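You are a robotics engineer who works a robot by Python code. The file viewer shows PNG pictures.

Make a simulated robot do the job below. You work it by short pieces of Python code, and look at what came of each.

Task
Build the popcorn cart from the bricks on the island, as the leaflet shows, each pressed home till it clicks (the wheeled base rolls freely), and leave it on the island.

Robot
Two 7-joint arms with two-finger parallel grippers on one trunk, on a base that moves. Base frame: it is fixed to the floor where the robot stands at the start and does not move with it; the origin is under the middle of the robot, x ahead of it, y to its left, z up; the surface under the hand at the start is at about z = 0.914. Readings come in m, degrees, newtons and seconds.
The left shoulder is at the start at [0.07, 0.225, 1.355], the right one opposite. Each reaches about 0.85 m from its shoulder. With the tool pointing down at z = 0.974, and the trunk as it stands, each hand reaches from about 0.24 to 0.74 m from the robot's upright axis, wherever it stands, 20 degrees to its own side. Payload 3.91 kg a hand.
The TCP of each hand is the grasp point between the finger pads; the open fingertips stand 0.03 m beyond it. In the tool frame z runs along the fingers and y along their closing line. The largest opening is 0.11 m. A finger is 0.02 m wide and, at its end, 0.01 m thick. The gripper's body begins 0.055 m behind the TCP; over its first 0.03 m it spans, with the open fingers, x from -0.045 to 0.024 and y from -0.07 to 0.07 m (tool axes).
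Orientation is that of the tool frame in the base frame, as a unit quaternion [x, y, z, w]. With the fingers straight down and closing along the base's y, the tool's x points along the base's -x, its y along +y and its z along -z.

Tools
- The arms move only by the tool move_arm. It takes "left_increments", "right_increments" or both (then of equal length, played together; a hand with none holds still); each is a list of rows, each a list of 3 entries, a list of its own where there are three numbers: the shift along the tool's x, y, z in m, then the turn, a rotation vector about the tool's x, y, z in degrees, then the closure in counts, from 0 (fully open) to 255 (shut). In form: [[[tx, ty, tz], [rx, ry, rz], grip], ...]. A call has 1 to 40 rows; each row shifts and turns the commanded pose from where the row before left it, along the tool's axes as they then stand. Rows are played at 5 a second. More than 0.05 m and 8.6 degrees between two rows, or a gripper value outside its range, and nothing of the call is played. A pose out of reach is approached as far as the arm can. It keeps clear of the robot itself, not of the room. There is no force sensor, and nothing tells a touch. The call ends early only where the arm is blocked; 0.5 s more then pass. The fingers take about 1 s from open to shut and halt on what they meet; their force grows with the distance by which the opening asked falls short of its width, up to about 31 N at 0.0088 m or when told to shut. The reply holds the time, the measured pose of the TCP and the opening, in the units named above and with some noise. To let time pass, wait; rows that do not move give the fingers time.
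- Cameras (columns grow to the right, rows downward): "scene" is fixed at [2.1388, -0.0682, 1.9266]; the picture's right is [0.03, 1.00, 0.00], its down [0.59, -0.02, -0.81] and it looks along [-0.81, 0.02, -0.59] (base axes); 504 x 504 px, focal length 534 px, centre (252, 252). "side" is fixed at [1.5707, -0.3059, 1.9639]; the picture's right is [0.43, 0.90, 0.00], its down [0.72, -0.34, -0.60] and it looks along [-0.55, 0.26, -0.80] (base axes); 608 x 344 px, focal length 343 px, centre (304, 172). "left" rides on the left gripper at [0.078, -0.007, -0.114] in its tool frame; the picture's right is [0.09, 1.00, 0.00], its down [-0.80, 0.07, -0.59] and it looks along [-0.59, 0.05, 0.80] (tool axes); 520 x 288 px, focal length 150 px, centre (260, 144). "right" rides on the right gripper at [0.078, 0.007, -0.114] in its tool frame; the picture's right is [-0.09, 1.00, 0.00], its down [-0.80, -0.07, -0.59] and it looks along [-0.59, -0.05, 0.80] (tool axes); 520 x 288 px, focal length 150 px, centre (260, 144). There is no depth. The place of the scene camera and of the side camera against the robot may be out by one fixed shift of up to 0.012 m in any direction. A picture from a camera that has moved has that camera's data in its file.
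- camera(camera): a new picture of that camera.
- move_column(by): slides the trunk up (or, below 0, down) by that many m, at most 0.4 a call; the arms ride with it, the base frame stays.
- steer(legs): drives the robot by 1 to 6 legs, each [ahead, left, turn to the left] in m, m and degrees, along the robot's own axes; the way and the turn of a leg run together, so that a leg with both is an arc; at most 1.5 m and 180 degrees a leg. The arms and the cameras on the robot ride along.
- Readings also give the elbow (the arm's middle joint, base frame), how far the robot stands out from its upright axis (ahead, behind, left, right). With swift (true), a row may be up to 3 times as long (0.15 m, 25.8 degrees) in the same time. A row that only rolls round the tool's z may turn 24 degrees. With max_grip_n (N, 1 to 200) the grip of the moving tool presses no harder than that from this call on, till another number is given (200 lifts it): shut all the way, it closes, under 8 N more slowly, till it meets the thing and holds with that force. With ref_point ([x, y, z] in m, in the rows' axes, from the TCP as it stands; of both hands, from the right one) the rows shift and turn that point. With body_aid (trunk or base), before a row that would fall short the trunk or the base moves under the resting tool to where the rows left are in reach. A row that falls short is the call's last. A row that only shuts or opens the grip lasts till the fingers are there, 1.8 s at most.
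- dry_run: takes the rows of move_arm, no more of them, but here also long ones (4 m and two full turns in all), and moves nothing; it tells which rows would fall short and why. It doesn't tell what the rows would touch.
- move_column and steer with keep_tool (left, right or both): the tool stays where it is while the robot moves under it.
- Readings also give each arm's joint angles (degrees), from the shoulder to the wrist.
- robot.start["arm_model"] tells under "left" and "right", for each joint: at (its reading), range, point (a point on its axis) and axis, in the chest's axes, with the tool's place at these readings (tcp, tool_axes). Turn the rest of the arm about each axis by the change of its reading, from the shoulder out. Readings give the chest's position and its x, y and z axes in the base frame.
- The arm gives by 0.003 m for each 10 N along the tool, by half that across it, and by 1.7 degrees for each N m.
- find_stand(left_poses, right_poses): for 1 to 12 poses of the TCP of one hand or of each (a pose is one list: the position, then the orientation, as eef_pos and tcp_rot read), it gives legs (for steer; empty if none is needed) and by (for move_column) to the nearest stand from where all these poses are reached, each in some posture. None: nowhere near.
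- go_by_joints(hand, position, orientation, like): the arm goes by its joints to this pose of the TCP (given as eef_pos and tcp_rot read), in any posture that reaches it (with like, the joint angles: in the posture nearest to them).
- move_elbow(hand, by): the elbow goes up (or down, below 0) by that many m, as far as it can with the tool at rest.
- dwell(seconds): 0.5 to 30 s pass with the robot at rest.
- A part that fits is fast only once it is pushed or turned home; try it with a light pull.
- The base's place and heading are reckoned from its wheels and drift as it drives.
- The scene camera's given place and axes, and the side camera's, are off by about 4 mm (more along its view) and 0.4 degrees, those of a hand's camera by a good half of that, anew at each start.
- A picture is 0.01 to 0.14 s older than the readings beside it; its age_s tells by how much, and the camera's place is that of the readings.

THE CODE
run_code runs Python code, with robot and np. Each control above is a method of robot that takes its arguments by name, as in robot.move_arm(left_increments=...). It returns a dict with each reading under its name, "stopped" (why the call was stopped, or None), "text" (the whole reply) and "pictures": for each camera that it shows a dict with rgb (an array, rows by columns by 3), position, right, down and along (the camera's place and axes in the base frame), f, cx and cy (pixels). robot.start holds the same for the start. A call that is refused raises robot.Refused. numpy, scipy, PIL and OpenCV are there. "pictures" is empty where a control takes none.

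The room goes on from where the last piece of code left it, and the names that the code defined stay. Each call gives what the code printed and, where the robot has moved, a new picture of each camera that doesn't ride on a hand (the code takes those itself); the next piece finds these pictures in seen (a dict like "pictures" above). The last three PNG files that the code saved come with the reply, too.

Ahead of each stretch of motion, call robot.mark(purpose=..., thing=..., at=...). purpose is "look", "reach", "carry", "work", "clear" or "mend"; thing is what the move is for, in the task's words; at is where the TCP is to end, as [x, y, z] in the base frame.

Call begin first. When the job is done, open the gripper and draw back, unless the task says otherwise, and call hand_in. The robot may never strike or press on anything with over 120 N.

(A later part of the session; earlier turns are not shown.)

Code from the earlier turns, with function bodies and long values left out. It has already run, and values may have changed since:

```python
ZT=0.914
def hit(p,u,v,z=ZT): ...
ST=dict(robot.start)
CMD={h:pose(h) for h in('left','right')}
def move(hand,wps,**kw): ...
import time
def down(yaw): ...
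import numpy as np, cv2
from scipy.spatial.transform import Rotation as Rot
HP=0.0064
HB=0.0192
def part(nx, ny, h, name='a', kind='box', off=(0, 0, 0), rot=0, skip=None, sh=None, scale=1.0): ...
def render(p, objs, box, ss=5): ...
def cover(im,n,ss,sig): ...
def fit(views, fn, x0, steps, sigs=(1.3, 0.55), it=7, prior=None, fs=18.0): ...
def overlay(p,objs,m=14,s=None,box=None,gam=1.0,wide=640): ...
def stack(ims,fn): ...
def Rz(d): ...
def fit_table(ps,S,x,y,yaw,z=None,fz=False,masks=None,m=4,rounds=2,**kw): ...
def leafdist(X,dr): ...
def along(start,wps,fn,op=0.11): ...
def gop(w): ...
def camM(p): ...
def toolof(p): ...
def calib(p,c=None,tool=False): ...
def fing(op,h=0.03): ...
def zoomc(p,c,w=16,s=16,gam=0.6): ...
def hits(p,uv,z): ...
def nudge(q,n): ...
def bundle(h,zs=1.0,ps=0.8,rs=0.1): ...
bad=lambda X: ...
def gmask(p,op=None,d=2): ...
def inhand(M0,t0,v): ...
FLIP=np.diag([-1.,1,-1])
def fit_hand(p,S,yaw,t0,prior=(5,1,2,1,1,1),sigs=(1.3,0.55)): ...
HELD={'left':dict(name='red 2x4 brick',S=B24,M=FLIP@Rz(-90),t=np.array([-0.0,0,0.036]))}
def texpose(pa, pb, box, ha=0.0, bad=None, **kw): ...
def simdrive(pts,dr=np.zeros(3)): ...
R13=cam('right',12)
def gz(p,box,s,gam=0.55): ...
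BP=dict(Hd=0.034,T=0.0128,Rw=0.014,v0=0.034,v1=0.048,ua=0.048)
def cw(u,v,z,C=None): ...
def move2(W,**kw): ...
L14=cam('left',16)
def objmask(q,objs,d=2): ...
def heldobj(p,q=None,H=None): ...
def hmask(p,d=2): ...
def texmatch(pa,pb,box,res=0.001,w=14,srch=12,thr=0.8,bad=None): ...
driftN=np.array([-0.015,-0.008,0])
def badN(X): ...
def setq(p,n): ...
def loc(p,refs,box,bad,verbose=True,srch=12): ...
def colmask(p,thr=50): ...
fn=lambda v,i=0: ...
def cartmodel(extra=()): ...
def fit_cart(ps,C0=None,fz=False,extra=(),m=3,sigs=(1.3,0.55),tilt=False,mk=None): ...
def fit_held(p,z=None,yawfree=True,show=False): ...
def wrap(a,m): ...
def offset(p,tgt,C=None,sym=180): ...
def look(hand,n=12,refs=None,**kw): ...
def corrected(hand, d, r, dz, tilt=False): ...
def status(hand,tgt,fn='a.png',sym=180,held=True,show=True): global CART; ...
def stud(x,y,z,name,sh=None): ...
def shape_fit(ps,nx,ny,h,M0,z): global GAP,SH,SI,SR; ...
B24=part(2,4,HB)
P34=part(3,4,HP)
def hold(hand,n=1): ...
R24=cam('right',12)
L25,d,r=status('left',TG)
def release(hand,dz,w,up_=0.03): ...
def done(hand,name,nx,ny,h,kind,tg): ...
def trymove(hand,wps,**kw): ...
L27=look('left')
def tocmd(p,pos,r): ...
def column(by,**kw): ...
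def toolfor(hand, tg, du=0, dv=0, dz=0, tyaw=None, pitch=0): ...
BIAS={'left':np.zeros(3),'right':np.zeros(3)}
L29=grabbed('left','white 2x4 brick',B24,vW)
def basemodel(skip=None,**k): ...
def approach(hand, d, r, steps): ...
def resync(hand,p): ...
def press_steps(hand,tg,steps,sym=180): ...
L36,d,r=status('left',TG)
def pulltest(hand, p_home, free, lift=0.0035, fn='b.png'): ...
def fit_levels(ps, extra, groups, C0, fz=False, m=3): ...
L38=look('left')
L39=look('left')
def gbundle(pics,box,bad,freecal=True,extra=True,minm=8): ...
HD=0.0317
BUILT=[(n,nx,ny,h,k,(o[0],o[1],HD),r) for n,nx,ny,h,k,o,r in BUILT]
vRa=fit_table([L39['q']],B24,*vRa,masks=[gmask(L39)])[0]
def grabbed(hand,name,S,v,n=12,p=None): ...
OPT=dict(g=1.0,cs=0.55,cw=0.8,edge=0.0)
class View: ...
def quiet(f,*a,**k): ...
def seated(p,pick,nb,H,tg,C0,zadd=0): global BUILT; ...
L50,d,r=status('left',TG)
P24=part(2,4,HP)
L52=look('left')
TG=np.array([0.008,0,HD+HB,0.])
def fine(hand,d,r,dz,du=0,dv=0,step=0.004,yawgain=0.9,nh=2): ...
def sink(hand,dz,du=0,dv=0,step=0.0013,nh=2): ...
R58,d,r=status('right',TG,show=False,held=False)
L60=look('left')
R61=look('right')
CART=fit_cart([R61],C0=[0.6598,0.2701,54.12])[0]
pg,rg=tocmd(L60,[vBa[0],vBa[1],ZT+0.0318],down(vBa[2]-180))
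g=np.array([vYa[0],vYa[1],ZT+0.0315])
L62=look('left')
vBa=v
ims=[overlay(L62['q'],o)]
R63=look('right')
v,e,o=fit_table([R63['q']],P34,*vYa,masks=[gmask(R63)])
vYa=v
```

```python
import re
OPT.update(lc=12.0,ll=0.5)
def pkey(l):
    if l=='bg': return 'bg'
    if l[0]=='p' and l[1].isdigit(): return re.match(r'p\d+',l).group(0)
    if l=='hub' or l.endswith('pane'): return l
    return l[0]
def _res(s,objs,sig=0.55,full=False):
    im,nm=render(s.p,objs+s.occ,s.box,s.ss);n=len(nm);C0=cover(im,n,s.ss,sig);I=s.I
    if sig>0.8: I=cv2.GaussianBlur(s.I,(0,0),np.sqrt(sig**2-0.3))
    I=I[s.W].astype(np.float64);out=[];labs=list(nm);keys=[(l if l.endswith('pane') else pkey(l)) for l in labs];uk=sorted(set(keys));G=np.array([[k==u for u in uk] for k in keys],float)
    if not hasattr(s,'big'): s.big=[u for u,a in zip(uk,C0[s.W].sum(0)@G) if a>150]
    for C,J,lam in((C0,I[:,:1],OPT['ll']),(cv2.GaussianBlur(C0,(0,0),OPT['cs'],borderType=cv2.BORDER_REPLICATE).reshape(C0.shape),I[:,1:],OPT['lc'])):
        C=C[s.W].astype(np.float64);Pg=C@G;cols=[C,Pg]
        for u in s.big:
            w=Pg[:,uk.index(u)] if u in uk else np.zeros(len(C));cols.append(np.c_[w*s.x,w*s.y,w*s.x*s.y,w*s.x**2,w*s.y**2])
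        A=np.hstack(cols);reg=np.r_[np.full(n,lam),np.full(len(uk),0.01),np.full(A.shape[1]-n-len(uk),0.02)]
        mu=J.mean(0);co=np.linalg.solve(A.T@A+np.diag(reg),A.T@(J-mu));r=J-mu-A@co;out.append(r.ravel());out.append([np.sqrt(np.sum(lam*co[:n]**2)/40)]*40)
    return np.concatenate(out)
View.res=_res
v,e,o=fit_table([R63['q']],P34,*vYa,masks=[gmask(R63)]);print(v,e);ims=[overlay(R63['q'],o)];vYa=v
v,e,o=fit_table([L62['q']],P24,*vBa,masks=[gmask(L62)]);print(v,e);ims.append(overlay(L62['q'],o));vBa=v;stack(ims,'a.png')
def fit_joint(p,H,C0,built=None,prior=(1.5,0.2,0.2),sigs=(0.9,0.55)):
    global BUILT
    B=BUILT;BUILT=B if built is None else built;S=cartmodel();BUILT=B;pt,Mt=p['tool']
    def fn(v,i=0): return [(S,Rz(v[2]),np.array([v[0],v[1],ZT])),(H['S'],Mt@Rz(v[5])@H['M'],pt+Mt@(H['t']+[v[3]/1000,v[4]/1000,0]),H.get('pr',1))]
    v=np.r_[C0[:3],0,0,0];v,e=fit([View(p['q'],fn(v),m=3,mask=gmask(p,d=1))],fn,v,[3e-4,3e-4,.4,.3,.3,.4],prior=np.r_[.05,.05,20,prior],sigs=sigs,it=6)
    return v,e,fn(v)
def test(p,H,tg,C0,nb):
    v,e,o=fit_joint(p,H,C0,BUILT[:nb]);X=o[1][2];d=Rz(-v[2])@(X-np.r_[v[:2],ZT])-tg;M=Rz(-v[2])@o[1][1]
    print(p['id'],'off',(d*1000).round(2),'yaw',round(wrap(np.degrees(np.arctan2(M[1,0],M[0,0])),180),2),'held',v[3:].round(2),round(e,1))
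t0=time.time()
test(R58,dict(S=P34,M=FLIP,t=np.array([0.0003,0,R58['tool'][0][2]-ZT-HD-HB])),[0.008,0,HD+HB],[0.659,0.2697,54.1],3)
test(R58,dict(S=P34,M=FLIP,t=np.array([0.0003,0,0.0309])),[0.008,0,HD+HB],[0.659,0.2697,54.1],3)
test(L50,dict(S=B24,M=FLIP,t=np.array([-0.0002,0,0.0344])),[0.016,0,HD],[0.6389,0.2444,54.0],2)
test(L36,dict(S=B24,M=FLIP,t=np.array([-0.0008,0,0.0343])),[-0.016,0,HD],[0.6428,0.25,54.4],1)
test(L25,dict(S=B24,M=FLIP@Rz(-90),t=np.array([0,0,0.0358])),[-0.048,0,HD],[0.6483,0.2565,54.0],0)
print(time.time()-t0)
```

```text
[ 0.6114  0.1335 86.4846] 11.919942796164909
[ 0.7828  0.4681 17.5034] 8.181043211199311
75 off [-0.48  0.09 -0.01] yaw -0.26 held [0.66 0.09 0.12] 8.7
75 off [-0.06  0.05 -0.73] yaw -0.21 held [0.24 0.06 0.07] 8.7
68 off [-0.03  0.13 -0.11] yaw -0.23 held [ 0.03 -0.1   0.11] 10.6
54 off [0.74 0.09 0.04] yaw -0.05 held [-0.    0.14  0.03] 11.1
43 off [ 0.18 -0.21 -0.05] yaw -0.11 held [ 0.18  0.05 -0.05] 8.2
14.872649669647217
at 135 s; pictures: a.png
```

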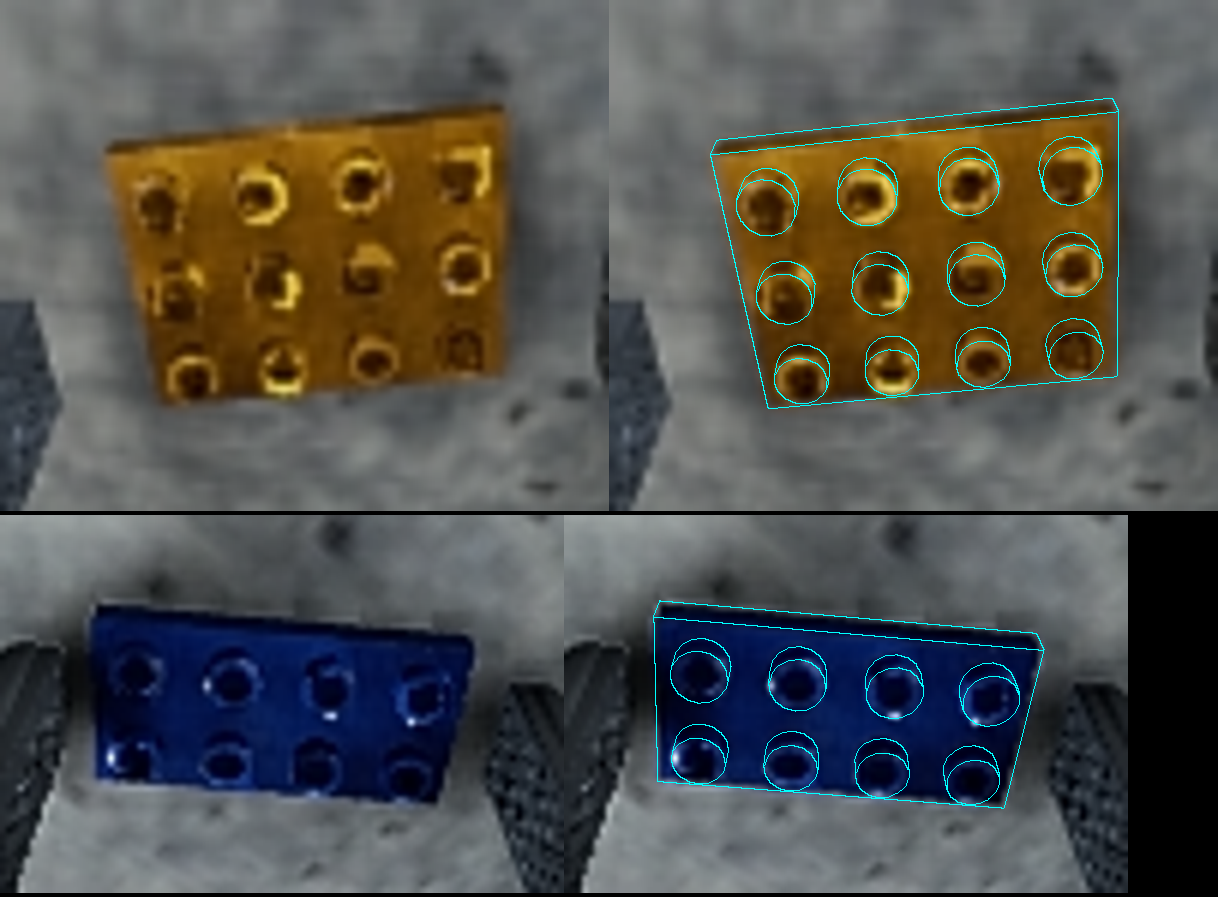

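```python
def sz(p,S,v,mk=None):
    v2,e,o=fit_table([p['q']],S,*v[:3],masks=[gmask(p) if mk is None else mk],fz=True,rounds=1);D=p['q']['position'][2]-ZT
    return round((v2[3]-ZT)*1000,2),round((v2[3]-ZT)/D*100,2)
print('W24',sz(L27,B24,[0.8147,0.2548,-8.2]),sz(L29,B24,[0.8137,0.256,-8.2]),'R24',sz(L39,B24,vRa),'B24',sz(L39,P24,vBa),sz(L60,P24,vBa),sz(L62,P24,vBa),'Y34',sz(R63,P34,vYa),sz(L14,P34,vYa))
B=BUILT;H=dict(HELD);HELD={'left':None,'right':None}
for p,nb,C0 in((L38,2,[0.6429,0.2503,54.3]),(L52,3,[0.6571,0.2675,54.15]),(R61,4,CART)):
    BUILT=B[:nb];print(p['id'],fit_cart([p],C0=C0,fz=True)[0],p['q']['position'][2]-ZT)
BUILT=B;HELD=H
```

```text
W24 (np.float64(-2.58), np.float64(-1.39)) (np.float64(-2.06), np.float64(-1.42)) R24 (np.float64(-2.58), np.float64(-1.47)) B24 (np.float64(-2.66), np.float64(-1.52)) (np.float64(-3.03), np.float64(-1.82)) (np.float64(-3.0), np.float64(-2.09)) Y34 (np.float64(-1.83), np.float64(-1.09)) (np.float64(-0.77), np.float64(-0.4))
56 [ 0.6428  0.2499 54.2999 -0.0014] 0.21209567142067798
70 [ 0.6568  0.267  54.1225 -0.0009] 0.21742351543062421
78 [ 0.6601  0.2699 54.289  -0.0013] 0.21903100252340313
at 135 s; pictures: none, as the robot has not moved
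```

```python
K=0.994;PT=0.016*K;HB=0.0192*K;HP=0.0064*K;GAP=0.0004;HD=0.0316;BP.update(Hd=HD,ua=0.0482)
B24=part(2,4,HB);P34=part(3,4,HP);P24=part(2,4,HP);SL=part(2,2,HB,kind='slope');B22=part(2,2,HB);P22=part(2,2,HP);P46=part(6,4,HP)
BUILT=[('red',2,4,HB,'box',(-3*PT,0,HD),0),('white',2,4,HB,'box',(-PT,0,HD),0),('red',2,4,HB,'box',(PT,0,HD),0),('yellow',3,4,HP,'box',(0.5*PT,0,HD+HB),0)]
test(R58,dict(S=P34,M=FLIP,t=np.array([0.0003,0,R58['tool'][0][2]-ZT-HD-HB])),[0.5*PT,0,HD+HB],[0.659,0.2697,54.1],3)
test(L50,dict(S=B24,M=FLIP,t=np.array([-0.0002,0,0.0344])),[PT,0,HD],[0.6389,0.2444,54.0],2)
test(L36,dict(S=B24,M=FLIP,t=np.array([-0.0008,0,0.0343])),[-PT,0,HD],[0.6428,0.25,54.4],1)
test(L25,dict(S=B24,M=FLIP@Rz(-90),t=np.array([0,0,0.0358])),[-3*PT,0,HD],[0.6483,0.2565,54.0],0)
print('W24',sz(L29,B24,[0.8137,0.256,-8.2]),'R24',sz(L39,B24,vRa),'B24',sz(L62,P24,vBa),'Y34',sz(R63,P34,vYa))
CART=fit_cart([R61])[0];print(CART,fit_cart([R61],fz=True)[0])
```

```text
75 off [ 0.04  0.09 -0.  ] yaw -0.29 held [0.55 0.05 0.15] 8.3
68 off [ 0.13  0.11 -0.01] yaw -0.18 held [ 0.01 -0.02  0.05] 10.5
54 off [0.25 0.04 0.14] yaw 0.14 held [ 0.05  0.13 -0.02] 10.9
43 off [-0.56  0.02  0.05] yaw -0.21 held [ 0.21  0.04 -0.06] 8.2
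W24 (np.float64(-0.84), np.float64(-0.58)) R24 (np.float64(-0.65), np.float64(-0.37)) B24 (np.float64(-1.24), np.float64(-0.86)) Y34 (np.float64(-0.38), np.float64(-0.23))
[ 0.6597  0.2696 54.2801] [ 0.6597  0.2695 54.2781  0.0002]
at 135 s; pictures: none, as the robot has not moved
```

```python
K=0.995;PT=0.016*K;HB=0.0192*K;HP=0.0064*K
B24=part(2,4,HB);P34=part(3,4,HP);P24=part(2,4,HP);SL=part(2,2,HB,kind='slope');B22=part(2,2,HB);P22=part(2,2,HP);P46=part(6,4,HP)
BUILT=[('red',2,4,HB,'box',(-3*PT,0,HD),0),('white',2,4,HB,'box',(-PT,0,HD),0),('red',2,4,HB,'box',(PT,0,HD),0),('yellow',3,4,HP,'box',(0.5*PT,0,HD+HB),0)]
pl,rl=tocmd(L62,[vBa[0],vBa[1],ZT+0.0313],down(vBa[2]-180));pr,rr_=tocmd(R63,[vYa[0],vYa[1],ZT+0.0315],down(vYa[2]))
move2({'left':[(pl,rl,gop(0.074),0.001)],'right':[(pr+[0,0,0.005],rr_,gop(0.08),0.006),(pr,rr_,gop(0.076),0.002),(pr,rr_,gop(0.076))]})
L64=look('left');R65=look('right');print('tips',(L64['tool'][0][2]-ZT-0.03)*1000,(R65['tool'][0][2]-ZT-0.03)*1000)
```

```text
left t 136.7 stopped None pos [0.7842 0.4696 0.9442] err [-1.  -1.2  0.3] rot err [0.1  0.13 0.09] open 0.074 q [99.5, 29.0, -126.2, 84.2, -59.2, 11.1, -0.1]
right t 136.7 stopped None pos [0.612  0.1307 0.9458] err [ 3.2 -1.9 -1.4] rot err [ 0.01  0.32 -0.27] open 0.0758 q [102.5, 34.8, -127.7, 100.7, -58.5, 4.7, 50.1]
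loc 81 283 n [-0.08 -1.07  0.17 -0.06  0.05 -0.06] res 0.11 tool [0.7821 0.4687 0.9449] -cmd [-3.11 -2.12  1.03] [0.09 0.14 0.04]
loc 82 292 n [-0.8   1.39  1.91  0.1  -0.   -0.04] res 0.07 tool [0.6127 0.1331 0.9455] -cmd [ 3.87  0.54 -1.7 ] [-0.05  0.24 -0.23]
tips 0.9120173921749741 1.4619922599923563
at 137 s; pictures: scene, side
```

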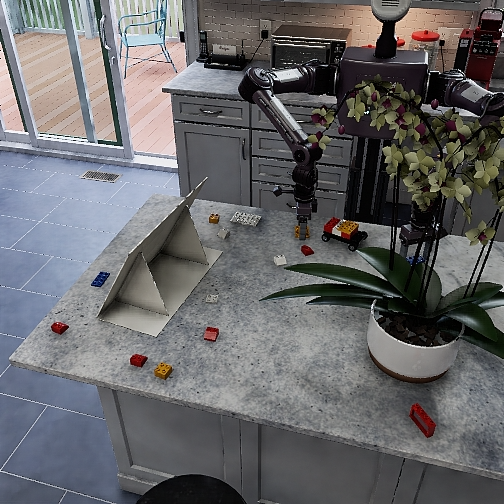

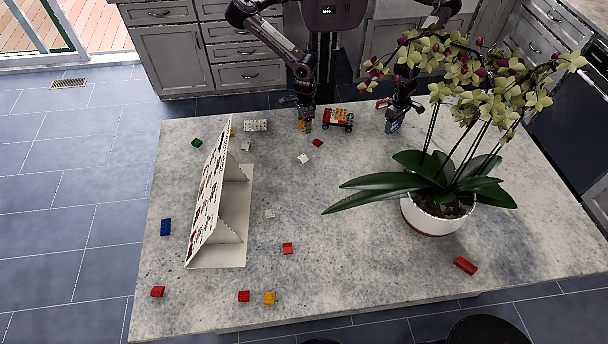

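```python
def status(hand,tgt,fn='a.png',sym=180,show=True,n=10,p=None):
    global CART
    p=look(hand,n,verbose=False) if p is None else p;H=HELD[hand]
    v,e,o=fit_joint(p,H,CART,sigs=(1.3,0.55));CART=v[:3].copy();X=o[1][2]
    d=Rz(-v[2])@(X-np.r_[v[:2],ZT])-tgt[:3];M=Rz(-v[2])@o[1][1]@Rz(-tgt[3]);yw=np.degrees(np.arctan2(M[1,0],M[0,0]));M=M@Rz(-(yw-wrap(yw,sym)));r=np.degrees(Rot.from_matrix(M).as_rotvec())
    p['free']=p['tool'][0]-CMD[hand][0];p['d']=d;p['cart']=CART.copy()
    print(f"[{p['id']}] offset",(d*1000).round(2),'rot',r.round(2),'| cart',CART,'held d',v[3:].round(2),'rms',round(e,1),'| tool-cmd',(p['free']*1000).round(2),'n',p['n'].round(1))
    if show: stack([overlay(p['q'],o,gam=0.7,m=6,wide=760)],fn)
    return p,d,r
move2({'left':[(pl,rl,255)],'right':[(pr,rr_,255)]})
L66=grabbed('left','blue 2x4 plate',P24,vBa);R67=grabbed('right','yellow 3x4 plate',P34,vYa)
TG=np.array([-2.5*PT,0,HD+HB,0.]);BIAS['right']=np.array([0.003,-0.001,-0.0017])
ph,rh=toolfor('right',TG,du=-0.005,dz=0.016,tyaw=0)
robot.mark(purpose='carry',thing='yellow 3x4 plate',at=toolfor('right',TG,tyaw=0)[0].tolist())
trymove('right',[(pr+[0,0.005,0.05],down(80),255,0.025),(ph+[-0.008,-0.03,0.008],down(60),255,0.03),(ph,rh,255,0.018),(ph,rh,255),(ph,rh,255)])
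R68,d,r=status('right',TG)
```

```text
left t 138.2 stopped None pos [0.7842 0.4698 0.9442] err [-1.  -1.   0.3] rot err [ 0.    0.   -0.04] open 0.0628 q [99.4, 29.0, -126.1, 84.1, -59.2, 11.2, -0.2]
right t 138.2 stopped None pos [0.6126 0.1321 0.9455] err [ 3.8 -0.5 -1.7] rot err [-0.07  0.25 -0.11] open 0.0625 q [102.5, 35.1, -127.7, 100.9, -58.4, 4.6, 49.9]
loc 83 296 n [-0.09 -1.05  0.17 -0.07  0.05 -0.05] res 0.11 tool [0.7821 0.4689 0.9449] -cmd [-3.06 -1.91  1.  ] [-0.02  0.16  0.05]
held t [ 0.52  0.12 30.88] dyaw -0.39 rms 7.6
opening 0.0628 rel yaw 180
loc 84 290 n [ 1.63  1.33  1.08  0.04 -0.12 -0.03] res 0.06 tool [0.6118 0.1325 0.9456] -cmd [ 2.99 -0.09 -1.61] [ 0.05  0.1  -0.18]
held t [-0.91 -0.05 31.56] dyaw 0.16 rms 11.6
opening 0.0625 rel yaw 0
right t 140.4 stopped None pos [0.6332 0.2331 1.0126] err [ 3.2 -0.4 -1.4] rot err [-0.05  0.36 -0.02] open 0.0625 q [104.6, 23.5, -115.1, 101.4, -68.7, 9.5, 95.6]
[85] offset [-4.34  0.09 15.92] rot [ 0.2   0.21 -0.2 ] | cart [ 0.6598  0.2696 54.2376] held d [-0.26 -0.02  0.09] rms 8.6 | tool-cmd [ 3.34 -0.49 -1.77] n [-0.6  1.5  0.9 -0.  -0.  -0.1]
at 140 s; pictures: scene, side, a.png
```

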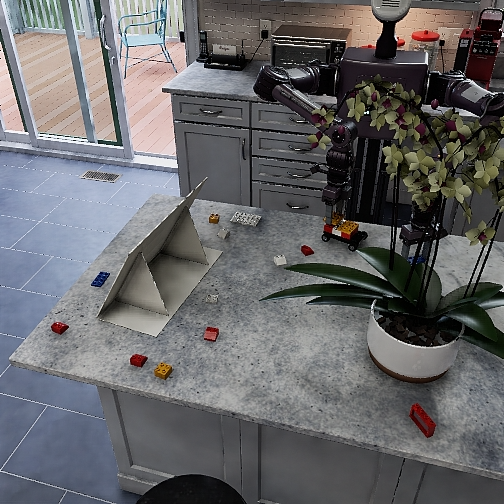

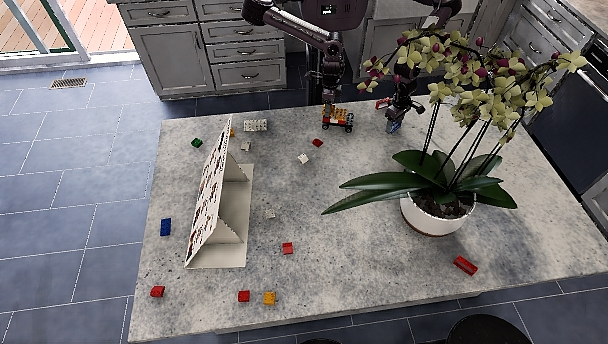

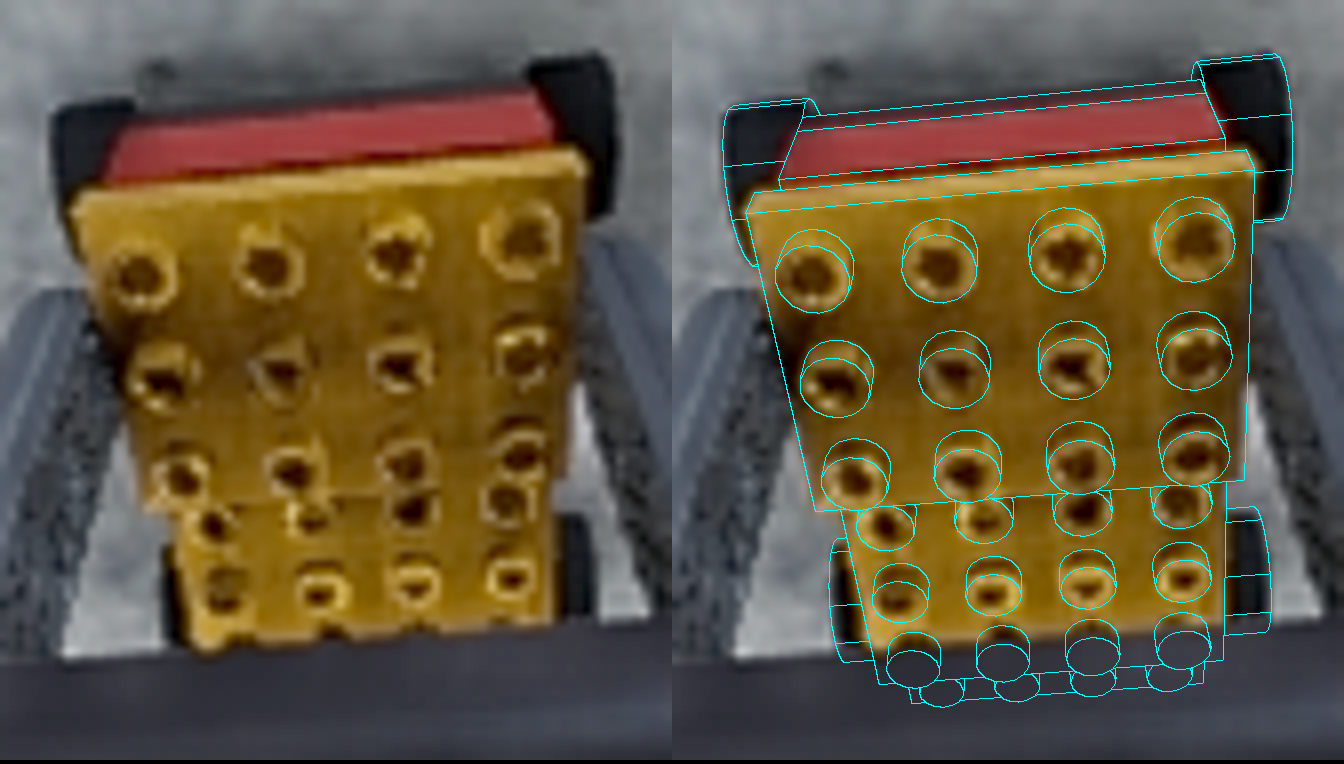

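```python
fine('right',d,r,0.006,du=-0.001,step=0.0035)
R69,d,r=status('right',TG,show=False)
```

```text
right t 141.5 stopped None pos [0.6361 0.2346 1.0025] err [ 4.1 -1.5 -1.5] rot err [-0.06  0.36 -0.1 ] open 0.0625 q [103.3, 22.7, -115.6, 100.2, -68.0, 8.6, 95.3]
[86] offset [-1.14 -0.28  5.86] rot [0.2  0.2  0.01] | cart [ 0.6597  0.2696 54.2557] held d [-0.29 -0.04  0.  ] rms 8.7 | tool-cmd [ 3.39 -0.79 -1.92] n [-1.   1.4  0.   0.1 -0.1 -0.1]
at 142 s; pictures: scene, side
```

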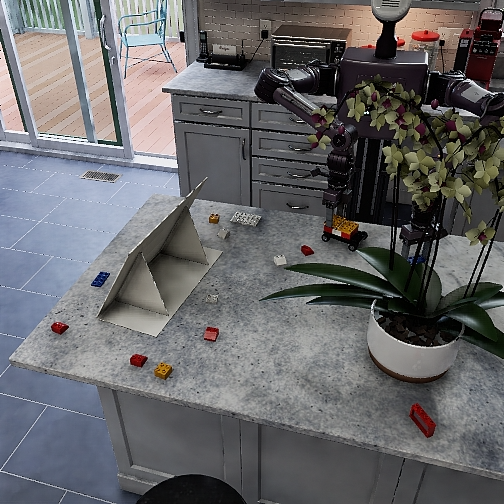

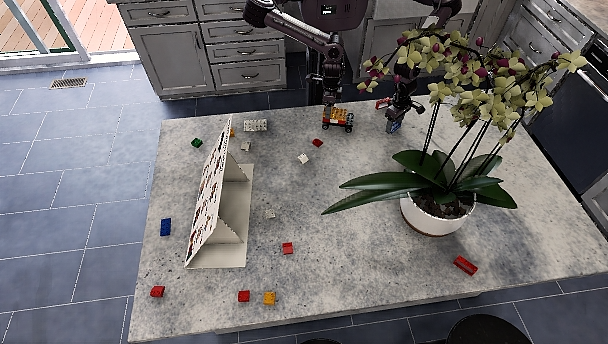

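```python
def slide_sink(hand,d,r,push,zh=0.005,zt=0.0012,du=0,dv=0):
    # close the sideways offset at height zh, then sink while still leaning on the neighbour by push (u,v)
    p1,r1=corrected(hand,d-[du,dv,0],r*[0,0,0.9 if abs(r[2])>0.2 else 0],zh);p2=p1+Rz(CART[2])@[push[0],push[1],zt-zh]
    return move(hand,[(p1,r1,255,0.001),(p2,r1,255,0.0013),(p2,r1,255),(p2,r1,255)])
robot.mark(purpose='work',thing='yellow 3x4 plate',at=toolfor('right',TG,tyaw=0)[0].tolist())
slide_sink('right',d,r,(0.001,0),du=0.0002)
R70,d,r=status('right',TG,show=False)
```

```text
right t 143.2 stopped None pos [0.638  0.2381 0.9997] err [ 4.8 -0.1  0.3] rot err [ 0.15  0.46 -0.2 ] open 0.0625 q [102.8, 22.1, -115.5, 99.4, -67.8, 8.6, 95.2]
[87] offset [ 0.18 -0.07  3.51] rot [0.28 0.12 0.35] | cart [ 0.6608  0.2714 53.9296] held d [-0.29  0.04 -0.  ] rms 7.9 | tool-cmd [3.8  0.12 0.4 ] n [-0.2  1.   0.7  0.1 -0.1 -0.1]
at 143 s; pictures: scene, side
```

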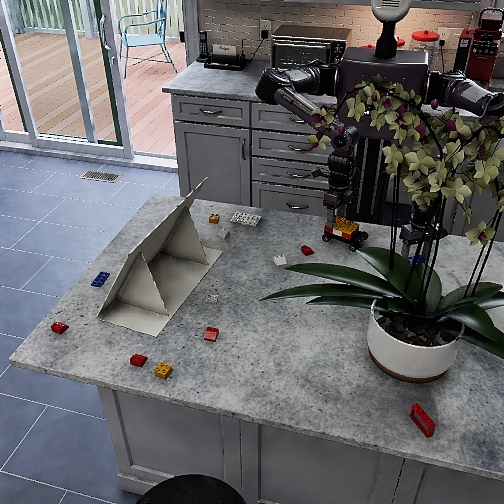

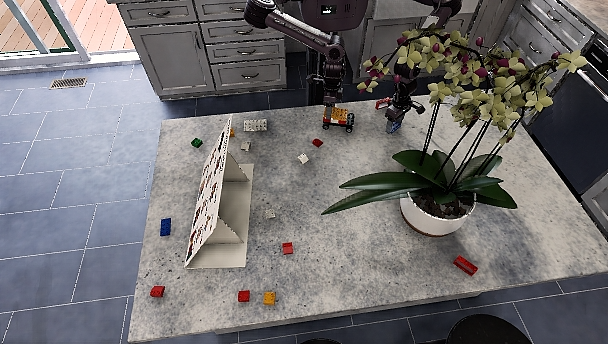

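```python
sink('right',0.0145,step=0.003)
R71,d,r=status('right',TG);print(ST['chest axes'][2])
```

```text
right t 144.7 stopped None pos [0.6392 0.2385 0.9968] err [ 6.   0.3 11.9] rot err [ 0.26  0.   -0.1 ] open 0.0625 q [102.0, 21.8, -115.6, 98.6, -67.2, 7.9, 94.7]
[88] offset [ 0.43 -0.17 -0.15] rot [-0.04 -0.26 -0.03] | cart [ 0.6619  0.273  54.0758] held d [-0.38 -0.05  0.21] rms 8.1 | tool-cmd [ 4.78  1.78 11.23] n [-1.2  1.4  1.7 -0.1 -0.   0. ]
[0.0015, 0.0005, 1.0]
at 145 s; pictures: scene, side, a.png
```

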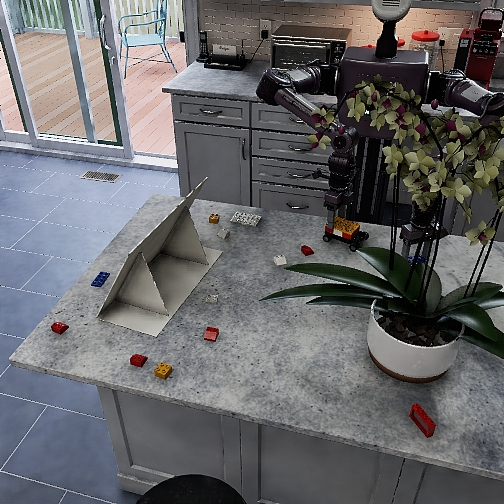

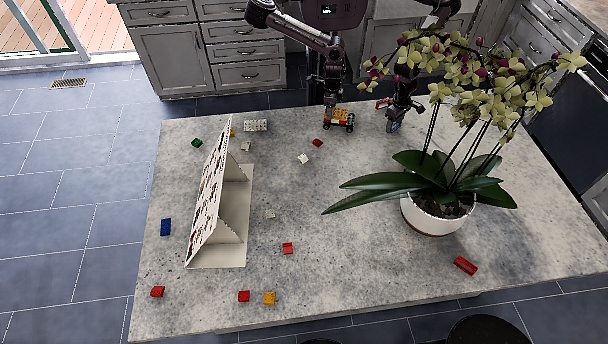

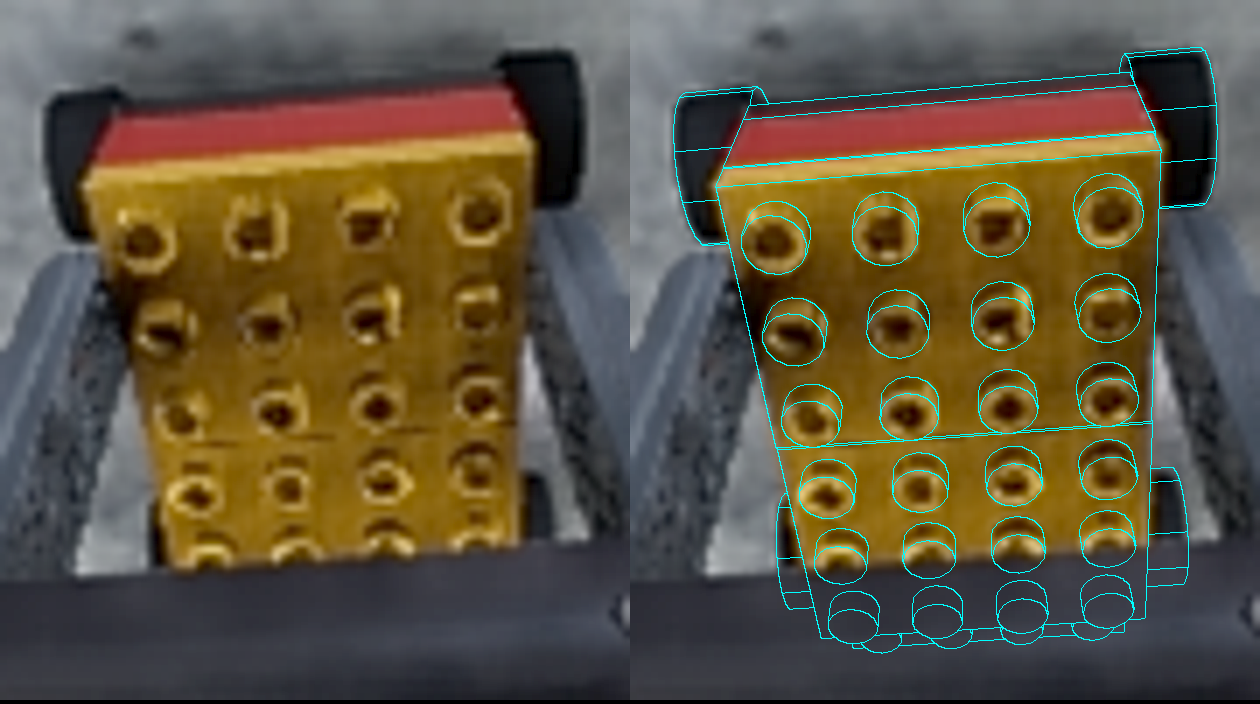

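```python
R72,dh,dc=pulltest('right',R71,np.array([0.0034,-0.0007,-0.002]))
def locate(p,S,uv,yaws,zc=0.012,mask=None):
    c=hit(p['q'],uv[0],uv[1],ZT+zc);mk=gmask(p) if mask is None else mask
    if 'xm' in p and mask is None: mk=mk|cv2.erode(p['xm'].astype(np.uint8),np.ones((5,5),np.uint8)).astype(bool)
    res=[]
    for yw in yaws:
        v,e,o=fit_table([p['q']],S,c[0],c[1],yw,masks=[mk]);vw=View(p['q'],o,m=4,mask=mk) if not res else vw
        res.append((np.sqrt(np.mean(vw.res(o)**2)),v,o))
    res.sort(key=lambda a:a[0]);print([(round(a[0],1),a[1].round(4).tolist()) for a in res[:3]]);return res[0][1],overlay(p['q'],res[0][2],wide=400)
vY2,im1=locate(R24,B22,(470/2.5,183/2.5),(0,30,60))
vWSa,im2=locate(R24,SL,(446/2.5,308/2.5),range(0,360,45))
vW46,im3=locate(L14,P46,(198/2.5,353/2.5),(60,75),zc=0.006)
stack([im1,im2,im3],'a.png')
```

```text
right t 146.0 stopped None pos [0.6374 0.2402 0.9993] err [ 2.8 -0.5 -2.3] rot err [-0.06  0.36 -0.3 ] open 0.0625 q [102.4, 21.8, -115.0, 99.3, -68.4, 8.3, 95.4]
loc 89 458 n [-0.51  0.85 -0.76 -0.04 -0.06  0.02] res 0.05 tool [0.6374 0.2394 0.9991] -cmd [ 2.86 -1.31 -2.48] [-0.15  0.4  -0.28]
hand rose 3.02 cart rose 3.15 [ 0.661   0.2721 53.7421  0.0029]
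[(np.float64(10.5), [0.5279, -0.1668, -10.1512]), (np.float64(10.5), [0.5279, -0.1668, 79.8798]), (np.float64(10.6), [0.5279, -0.1668, -10.0207])]
[(np.float64(8.9), [0.6234, -0.1309, -38.4572]), (np.float64(8.9), [0.6234, -0.1309, 321.6732]), (np.float64(9.9), [0.6227, -0.1308, 228.168])]
[(np.float64(17.3), [0.5251, -0.0549, 69.5699]), (np.float64(17.3), [0.5251, -0.0549, 69.6369])]
at 146 s; pictures: scene, side, b.png, a.png
```

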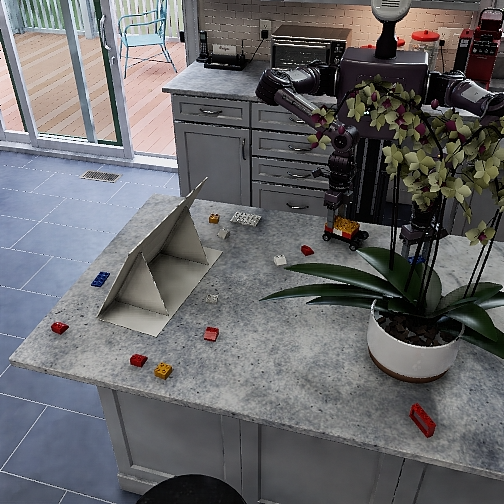

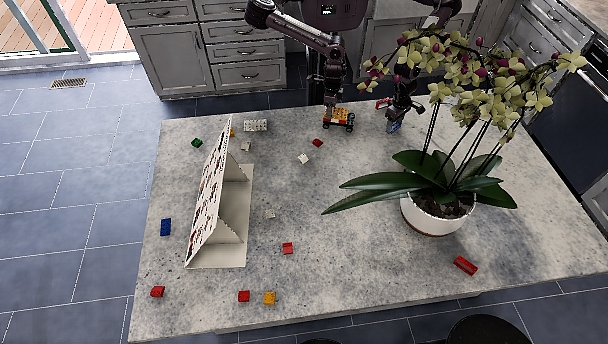

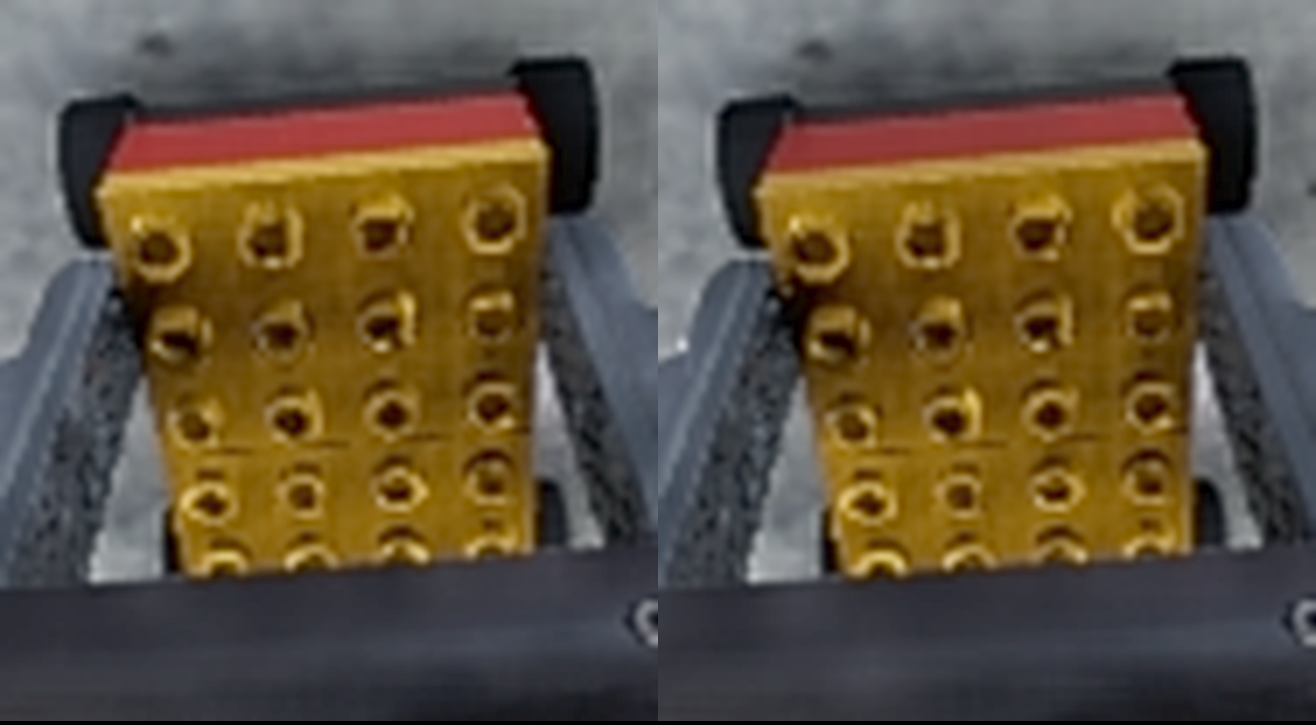

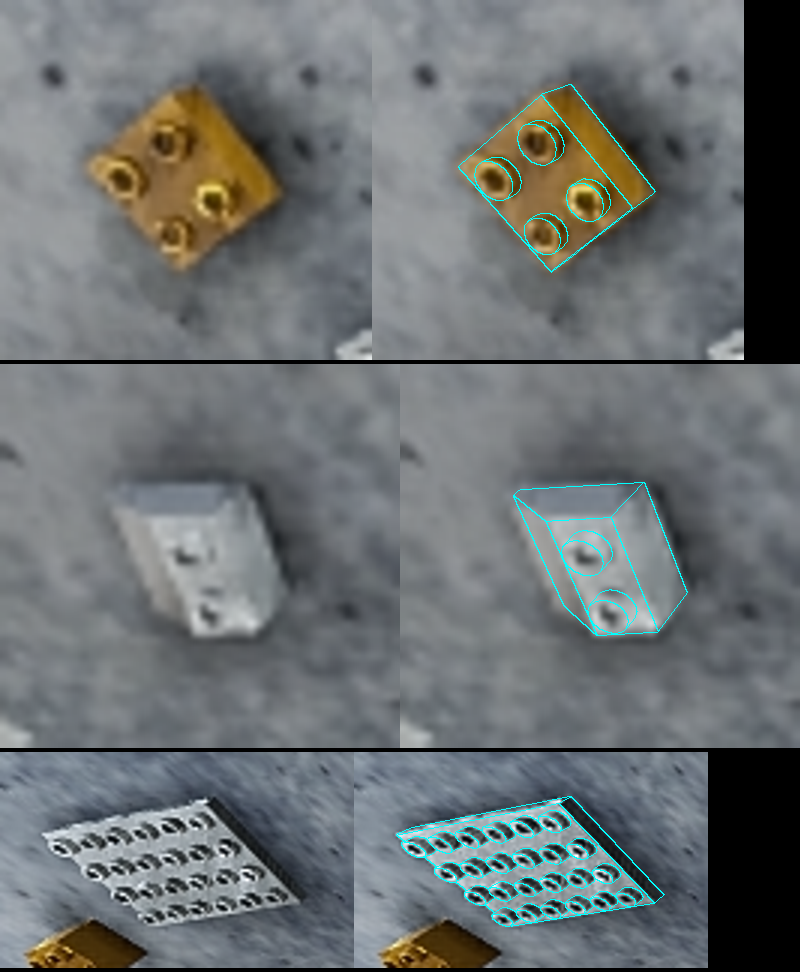

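```python
robot.mark(purpose='clear',thing='yellow 3x4 plate',at=(CMD['right'][0]+[0,0,0.02]).tolist())
move('right',release('right',0.0033,0.082,0.022));done('right','yellow 3x4',3,4,HP,'box',TG)
R73=look('right');CART=fit_cart([R73],C0=[0.661,0.2721,53.8])[0];print(CART)
TG=np.array([3*PT,0,HD,0.]);BIAS['left']=np.array([-0.0015,-0.001,-0.0005])
ph,rh=toolfor('left',TG,du=0.008,dz=0.016,tyaw=-180);pl,rl=CMD['left']
g=np.array([vY2[0],vY2[1],ZT+0.037])-BIAS['right'];rg=down(80)
print(along(CMD['right'],[(np.array([0.54,-0.12,1.02]),rg),(g,rg)],lambda X:leafdist(X,driftN),0.06))
robot.mark(purpose='carry',thing='blue 2x4 plate',at=toolfor('left',TG,tyaw=-180)[0].tolist())
move2({'left':[(pl+[-0.003,-0.005,0.035],rl,255,0.012),(ph+[0.015,0.03,0.012],down(-130),255,0.025),(ph,rh,255,0.012),(ph,rh,255),(ph,rh,255)],
       'right':[(np.array([0.535,-0.13,1.015]),rg,gop(0.06),0.045),(g+[0,0,0.028],rg,gop(0.056),0.018)]})
L74,d,r=status('left',TG)
```

```text
right t 148.2 stopped None pos [0.6392 0.2375 1.0185] err [ 4.6 -3.2 -1.8] rot err [-0.06  0.61 -0.1 ] open 0.082 q [104.1, 22.3, -113.5, 99.9, -70.2, 9.9, 95.4]
loc 90 477 n [-0.43  0.74 -1.22  0.05 -0.09 -0.07] res 0.06 tool [0.6386 0.2399 1.0178] -cmd [ 4.01 -0.81 -2.55] [-0.12  0.4  -0.21]
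[ 0.6612  0.2729 54.1916]
[np.float64(0.102), np.float64(0.096)]
left t 152.1 stopped None pos [0.6939 0.3189 0.9931] err [-1.   0.1  0.1] rot err [0.31 0.16 0.17] open 0.0628 q [97.3, 11.4, -111.0, 84.6, -71.2, 8.9, 54.5]
right t 152.1 stopped None pos [ 0.5274 -0.1657  0.9778] err [ 2.5  0.1 -2.9] rot err [-0.15  0.18 -0.39] open 0.0557 q [105.9, 68.0, -126.5, 79.8, -69.5, 9.3, 5.1]
[91] offset [ 8.24  1.02 17.15] rot [ 0.35 -0.01  0.29] | cart [ 0.6615  0.2733 54.021 ] held d [-0.02 -0.   -0.02] rms 10.0 | tool-cmd [-1.63 -0.01  0.65] n [ 0.2  0.6  0.6  0.  -0.  -0. ]
at 152 s; pictures: scene, side, a.png
```

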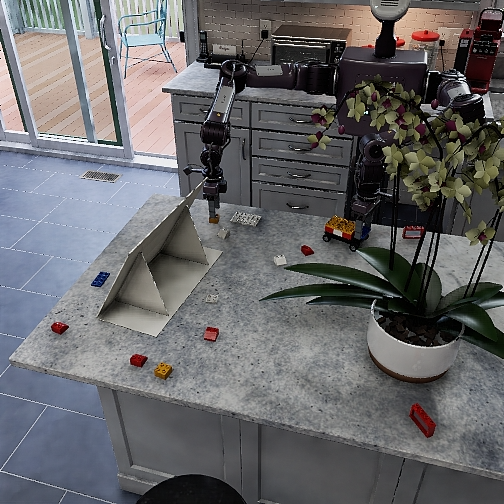

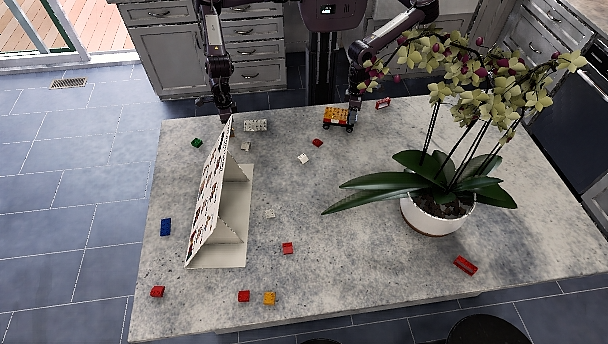

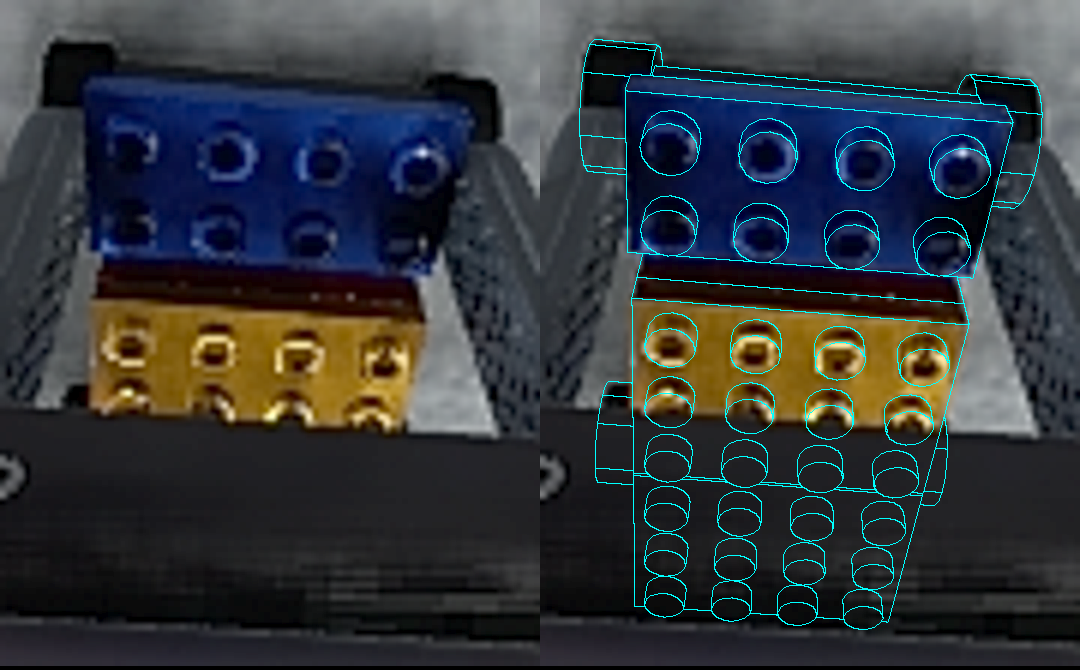

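```python
fine('left',d,r,0.0062,du=0.001,step=0.0035)
L75,d,r=status('left',TG,show=False)
```

```text
left t 153.6 stopped None pos [0.6911 0.3125 0.9821] err [-0.4  0.2  0.1] rot err [0.31 0.16 0.43] open 0.0628 q [95.8, 9.9, -111.4, 83.0, -70.5, 8.2, 54.5]
[92] offset [ 1.36 -0.99  5.44] rot [ 0.38 -0.04 -0.1 ] | cart [ 0.6615  0.273  54.4449] held d [-0.12 -0.02 -0.05] rms 8.3 | tool-cmd [-0.76 -0.31 -0.12] n [ 0.9  0.9 -0.2  0.  -0.  -0.1]
at 154 s; pictures: scene, side
```

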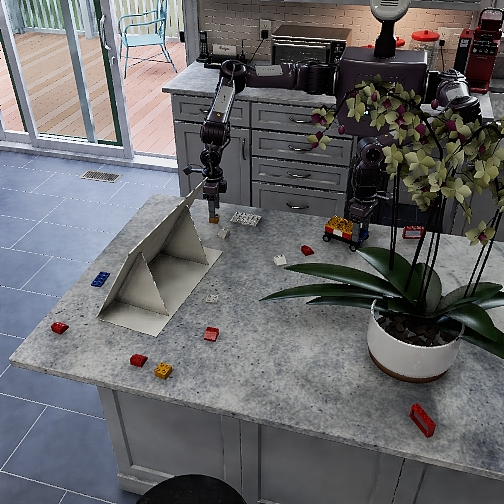

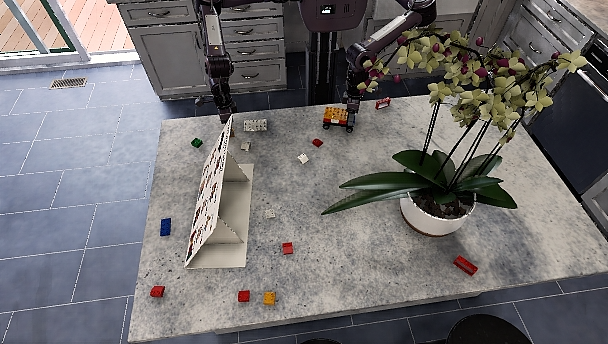

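```python
robot.mark(purpose='work',thing='blue 2x4 plate',at=toolfor('left',TG,tyaw=-180)[0].tolist())
slide_sink('left',d*[1,0.9,1],r*0,(-0.001,0),du=-0.0002,zh=0.0053)
L76,d,r=status('left',TG,show=False)
```

```text
left t 155.3 stopped None pos [0.6888 0.3109 0.9789] err [-0.5  0.1  1.1] rot err [0.2  0.1  0.32] open 0.0628 q [95.6, 9.7, -111.4, 83.1, -70.3, 7.8, 54.8]
[93] offset [-0.3  -0.18  3.5 ] rot [ 0.26 -0.03 -0.34] | cart [ 0.6608  0.2724 54.5807] held d [-0.26 -0.09 -0.01] rms 8.2 | tool-cmd [-0.94 -0.1   2.18] n [ 0.3  0.1  1.1 -0.1  0.  -0. ]
at 155 s; pictures: scene, side
```

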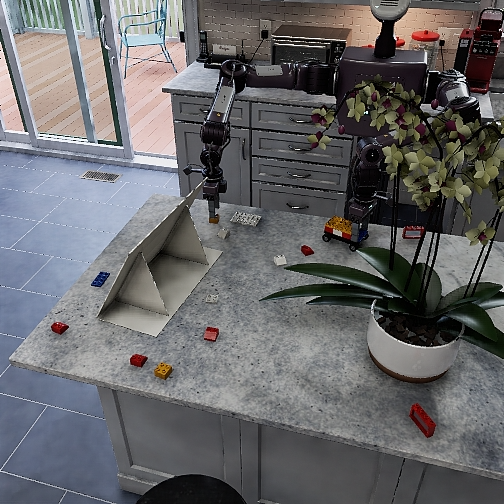

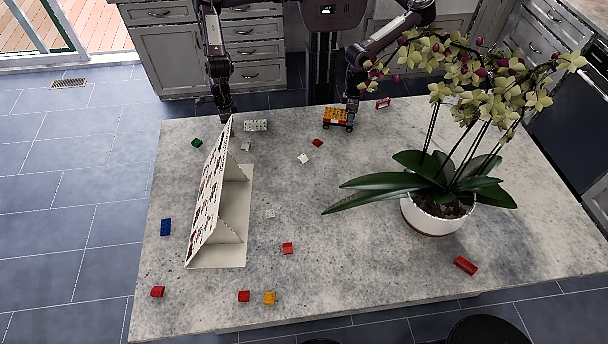

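```python
sink('left',0.012,step=0.003)
L77,d,r=status('left',TG)
if d[2]<0.001: L78,dh,dc=pulltest('left',L77,L75['free']-[0,0,0.0007])
```

```text
left t 156.6 stopped None pos [0.6883 0.3092 0.9761] err [-1.  -1.6 10.3] rot err [-0.05 -0.15  0.32] open 0.0628 q [94.9, 9.4, -111.6, 82.2, -69.8, 7.5, 54.3]
[94] offset [-1.25  0.    0.06] rot [-0.04  0.1  -0.11] | cart [ 0.6598  0.2712 54.3364] held d [-1.09 -0.2  -0.01] rms 8.1 | tool-cmd [-1.99 -1.33 10.74] n [-2.   0.4 -0.4 -0.   0.  -0.1]
left t 157.8 stopped None pos [0.6874 0.3085 0.9796] err [-0.7 -1.2 -1.3] rot err [0.26 0.   0.32] open 0.0628 q [95.5, 9.5, -111.0, 83.1, -70.7, 7.6, 55.0]
loc 95 640 n [ 0.06  0.25 -0.01 -0.08  0.06 -0.05] res 0.07 tool [0.6876 0.3086 0.9807] -cmd [-0.42 -1.11 -0.16] [0.26 0.08 0.28]
hand rose 4.16 cart rose 4.46 [ 0.6603  0.2708 54.4569  0.0046]
at 158 s; pictures: scene, side, a.png, b.png
```

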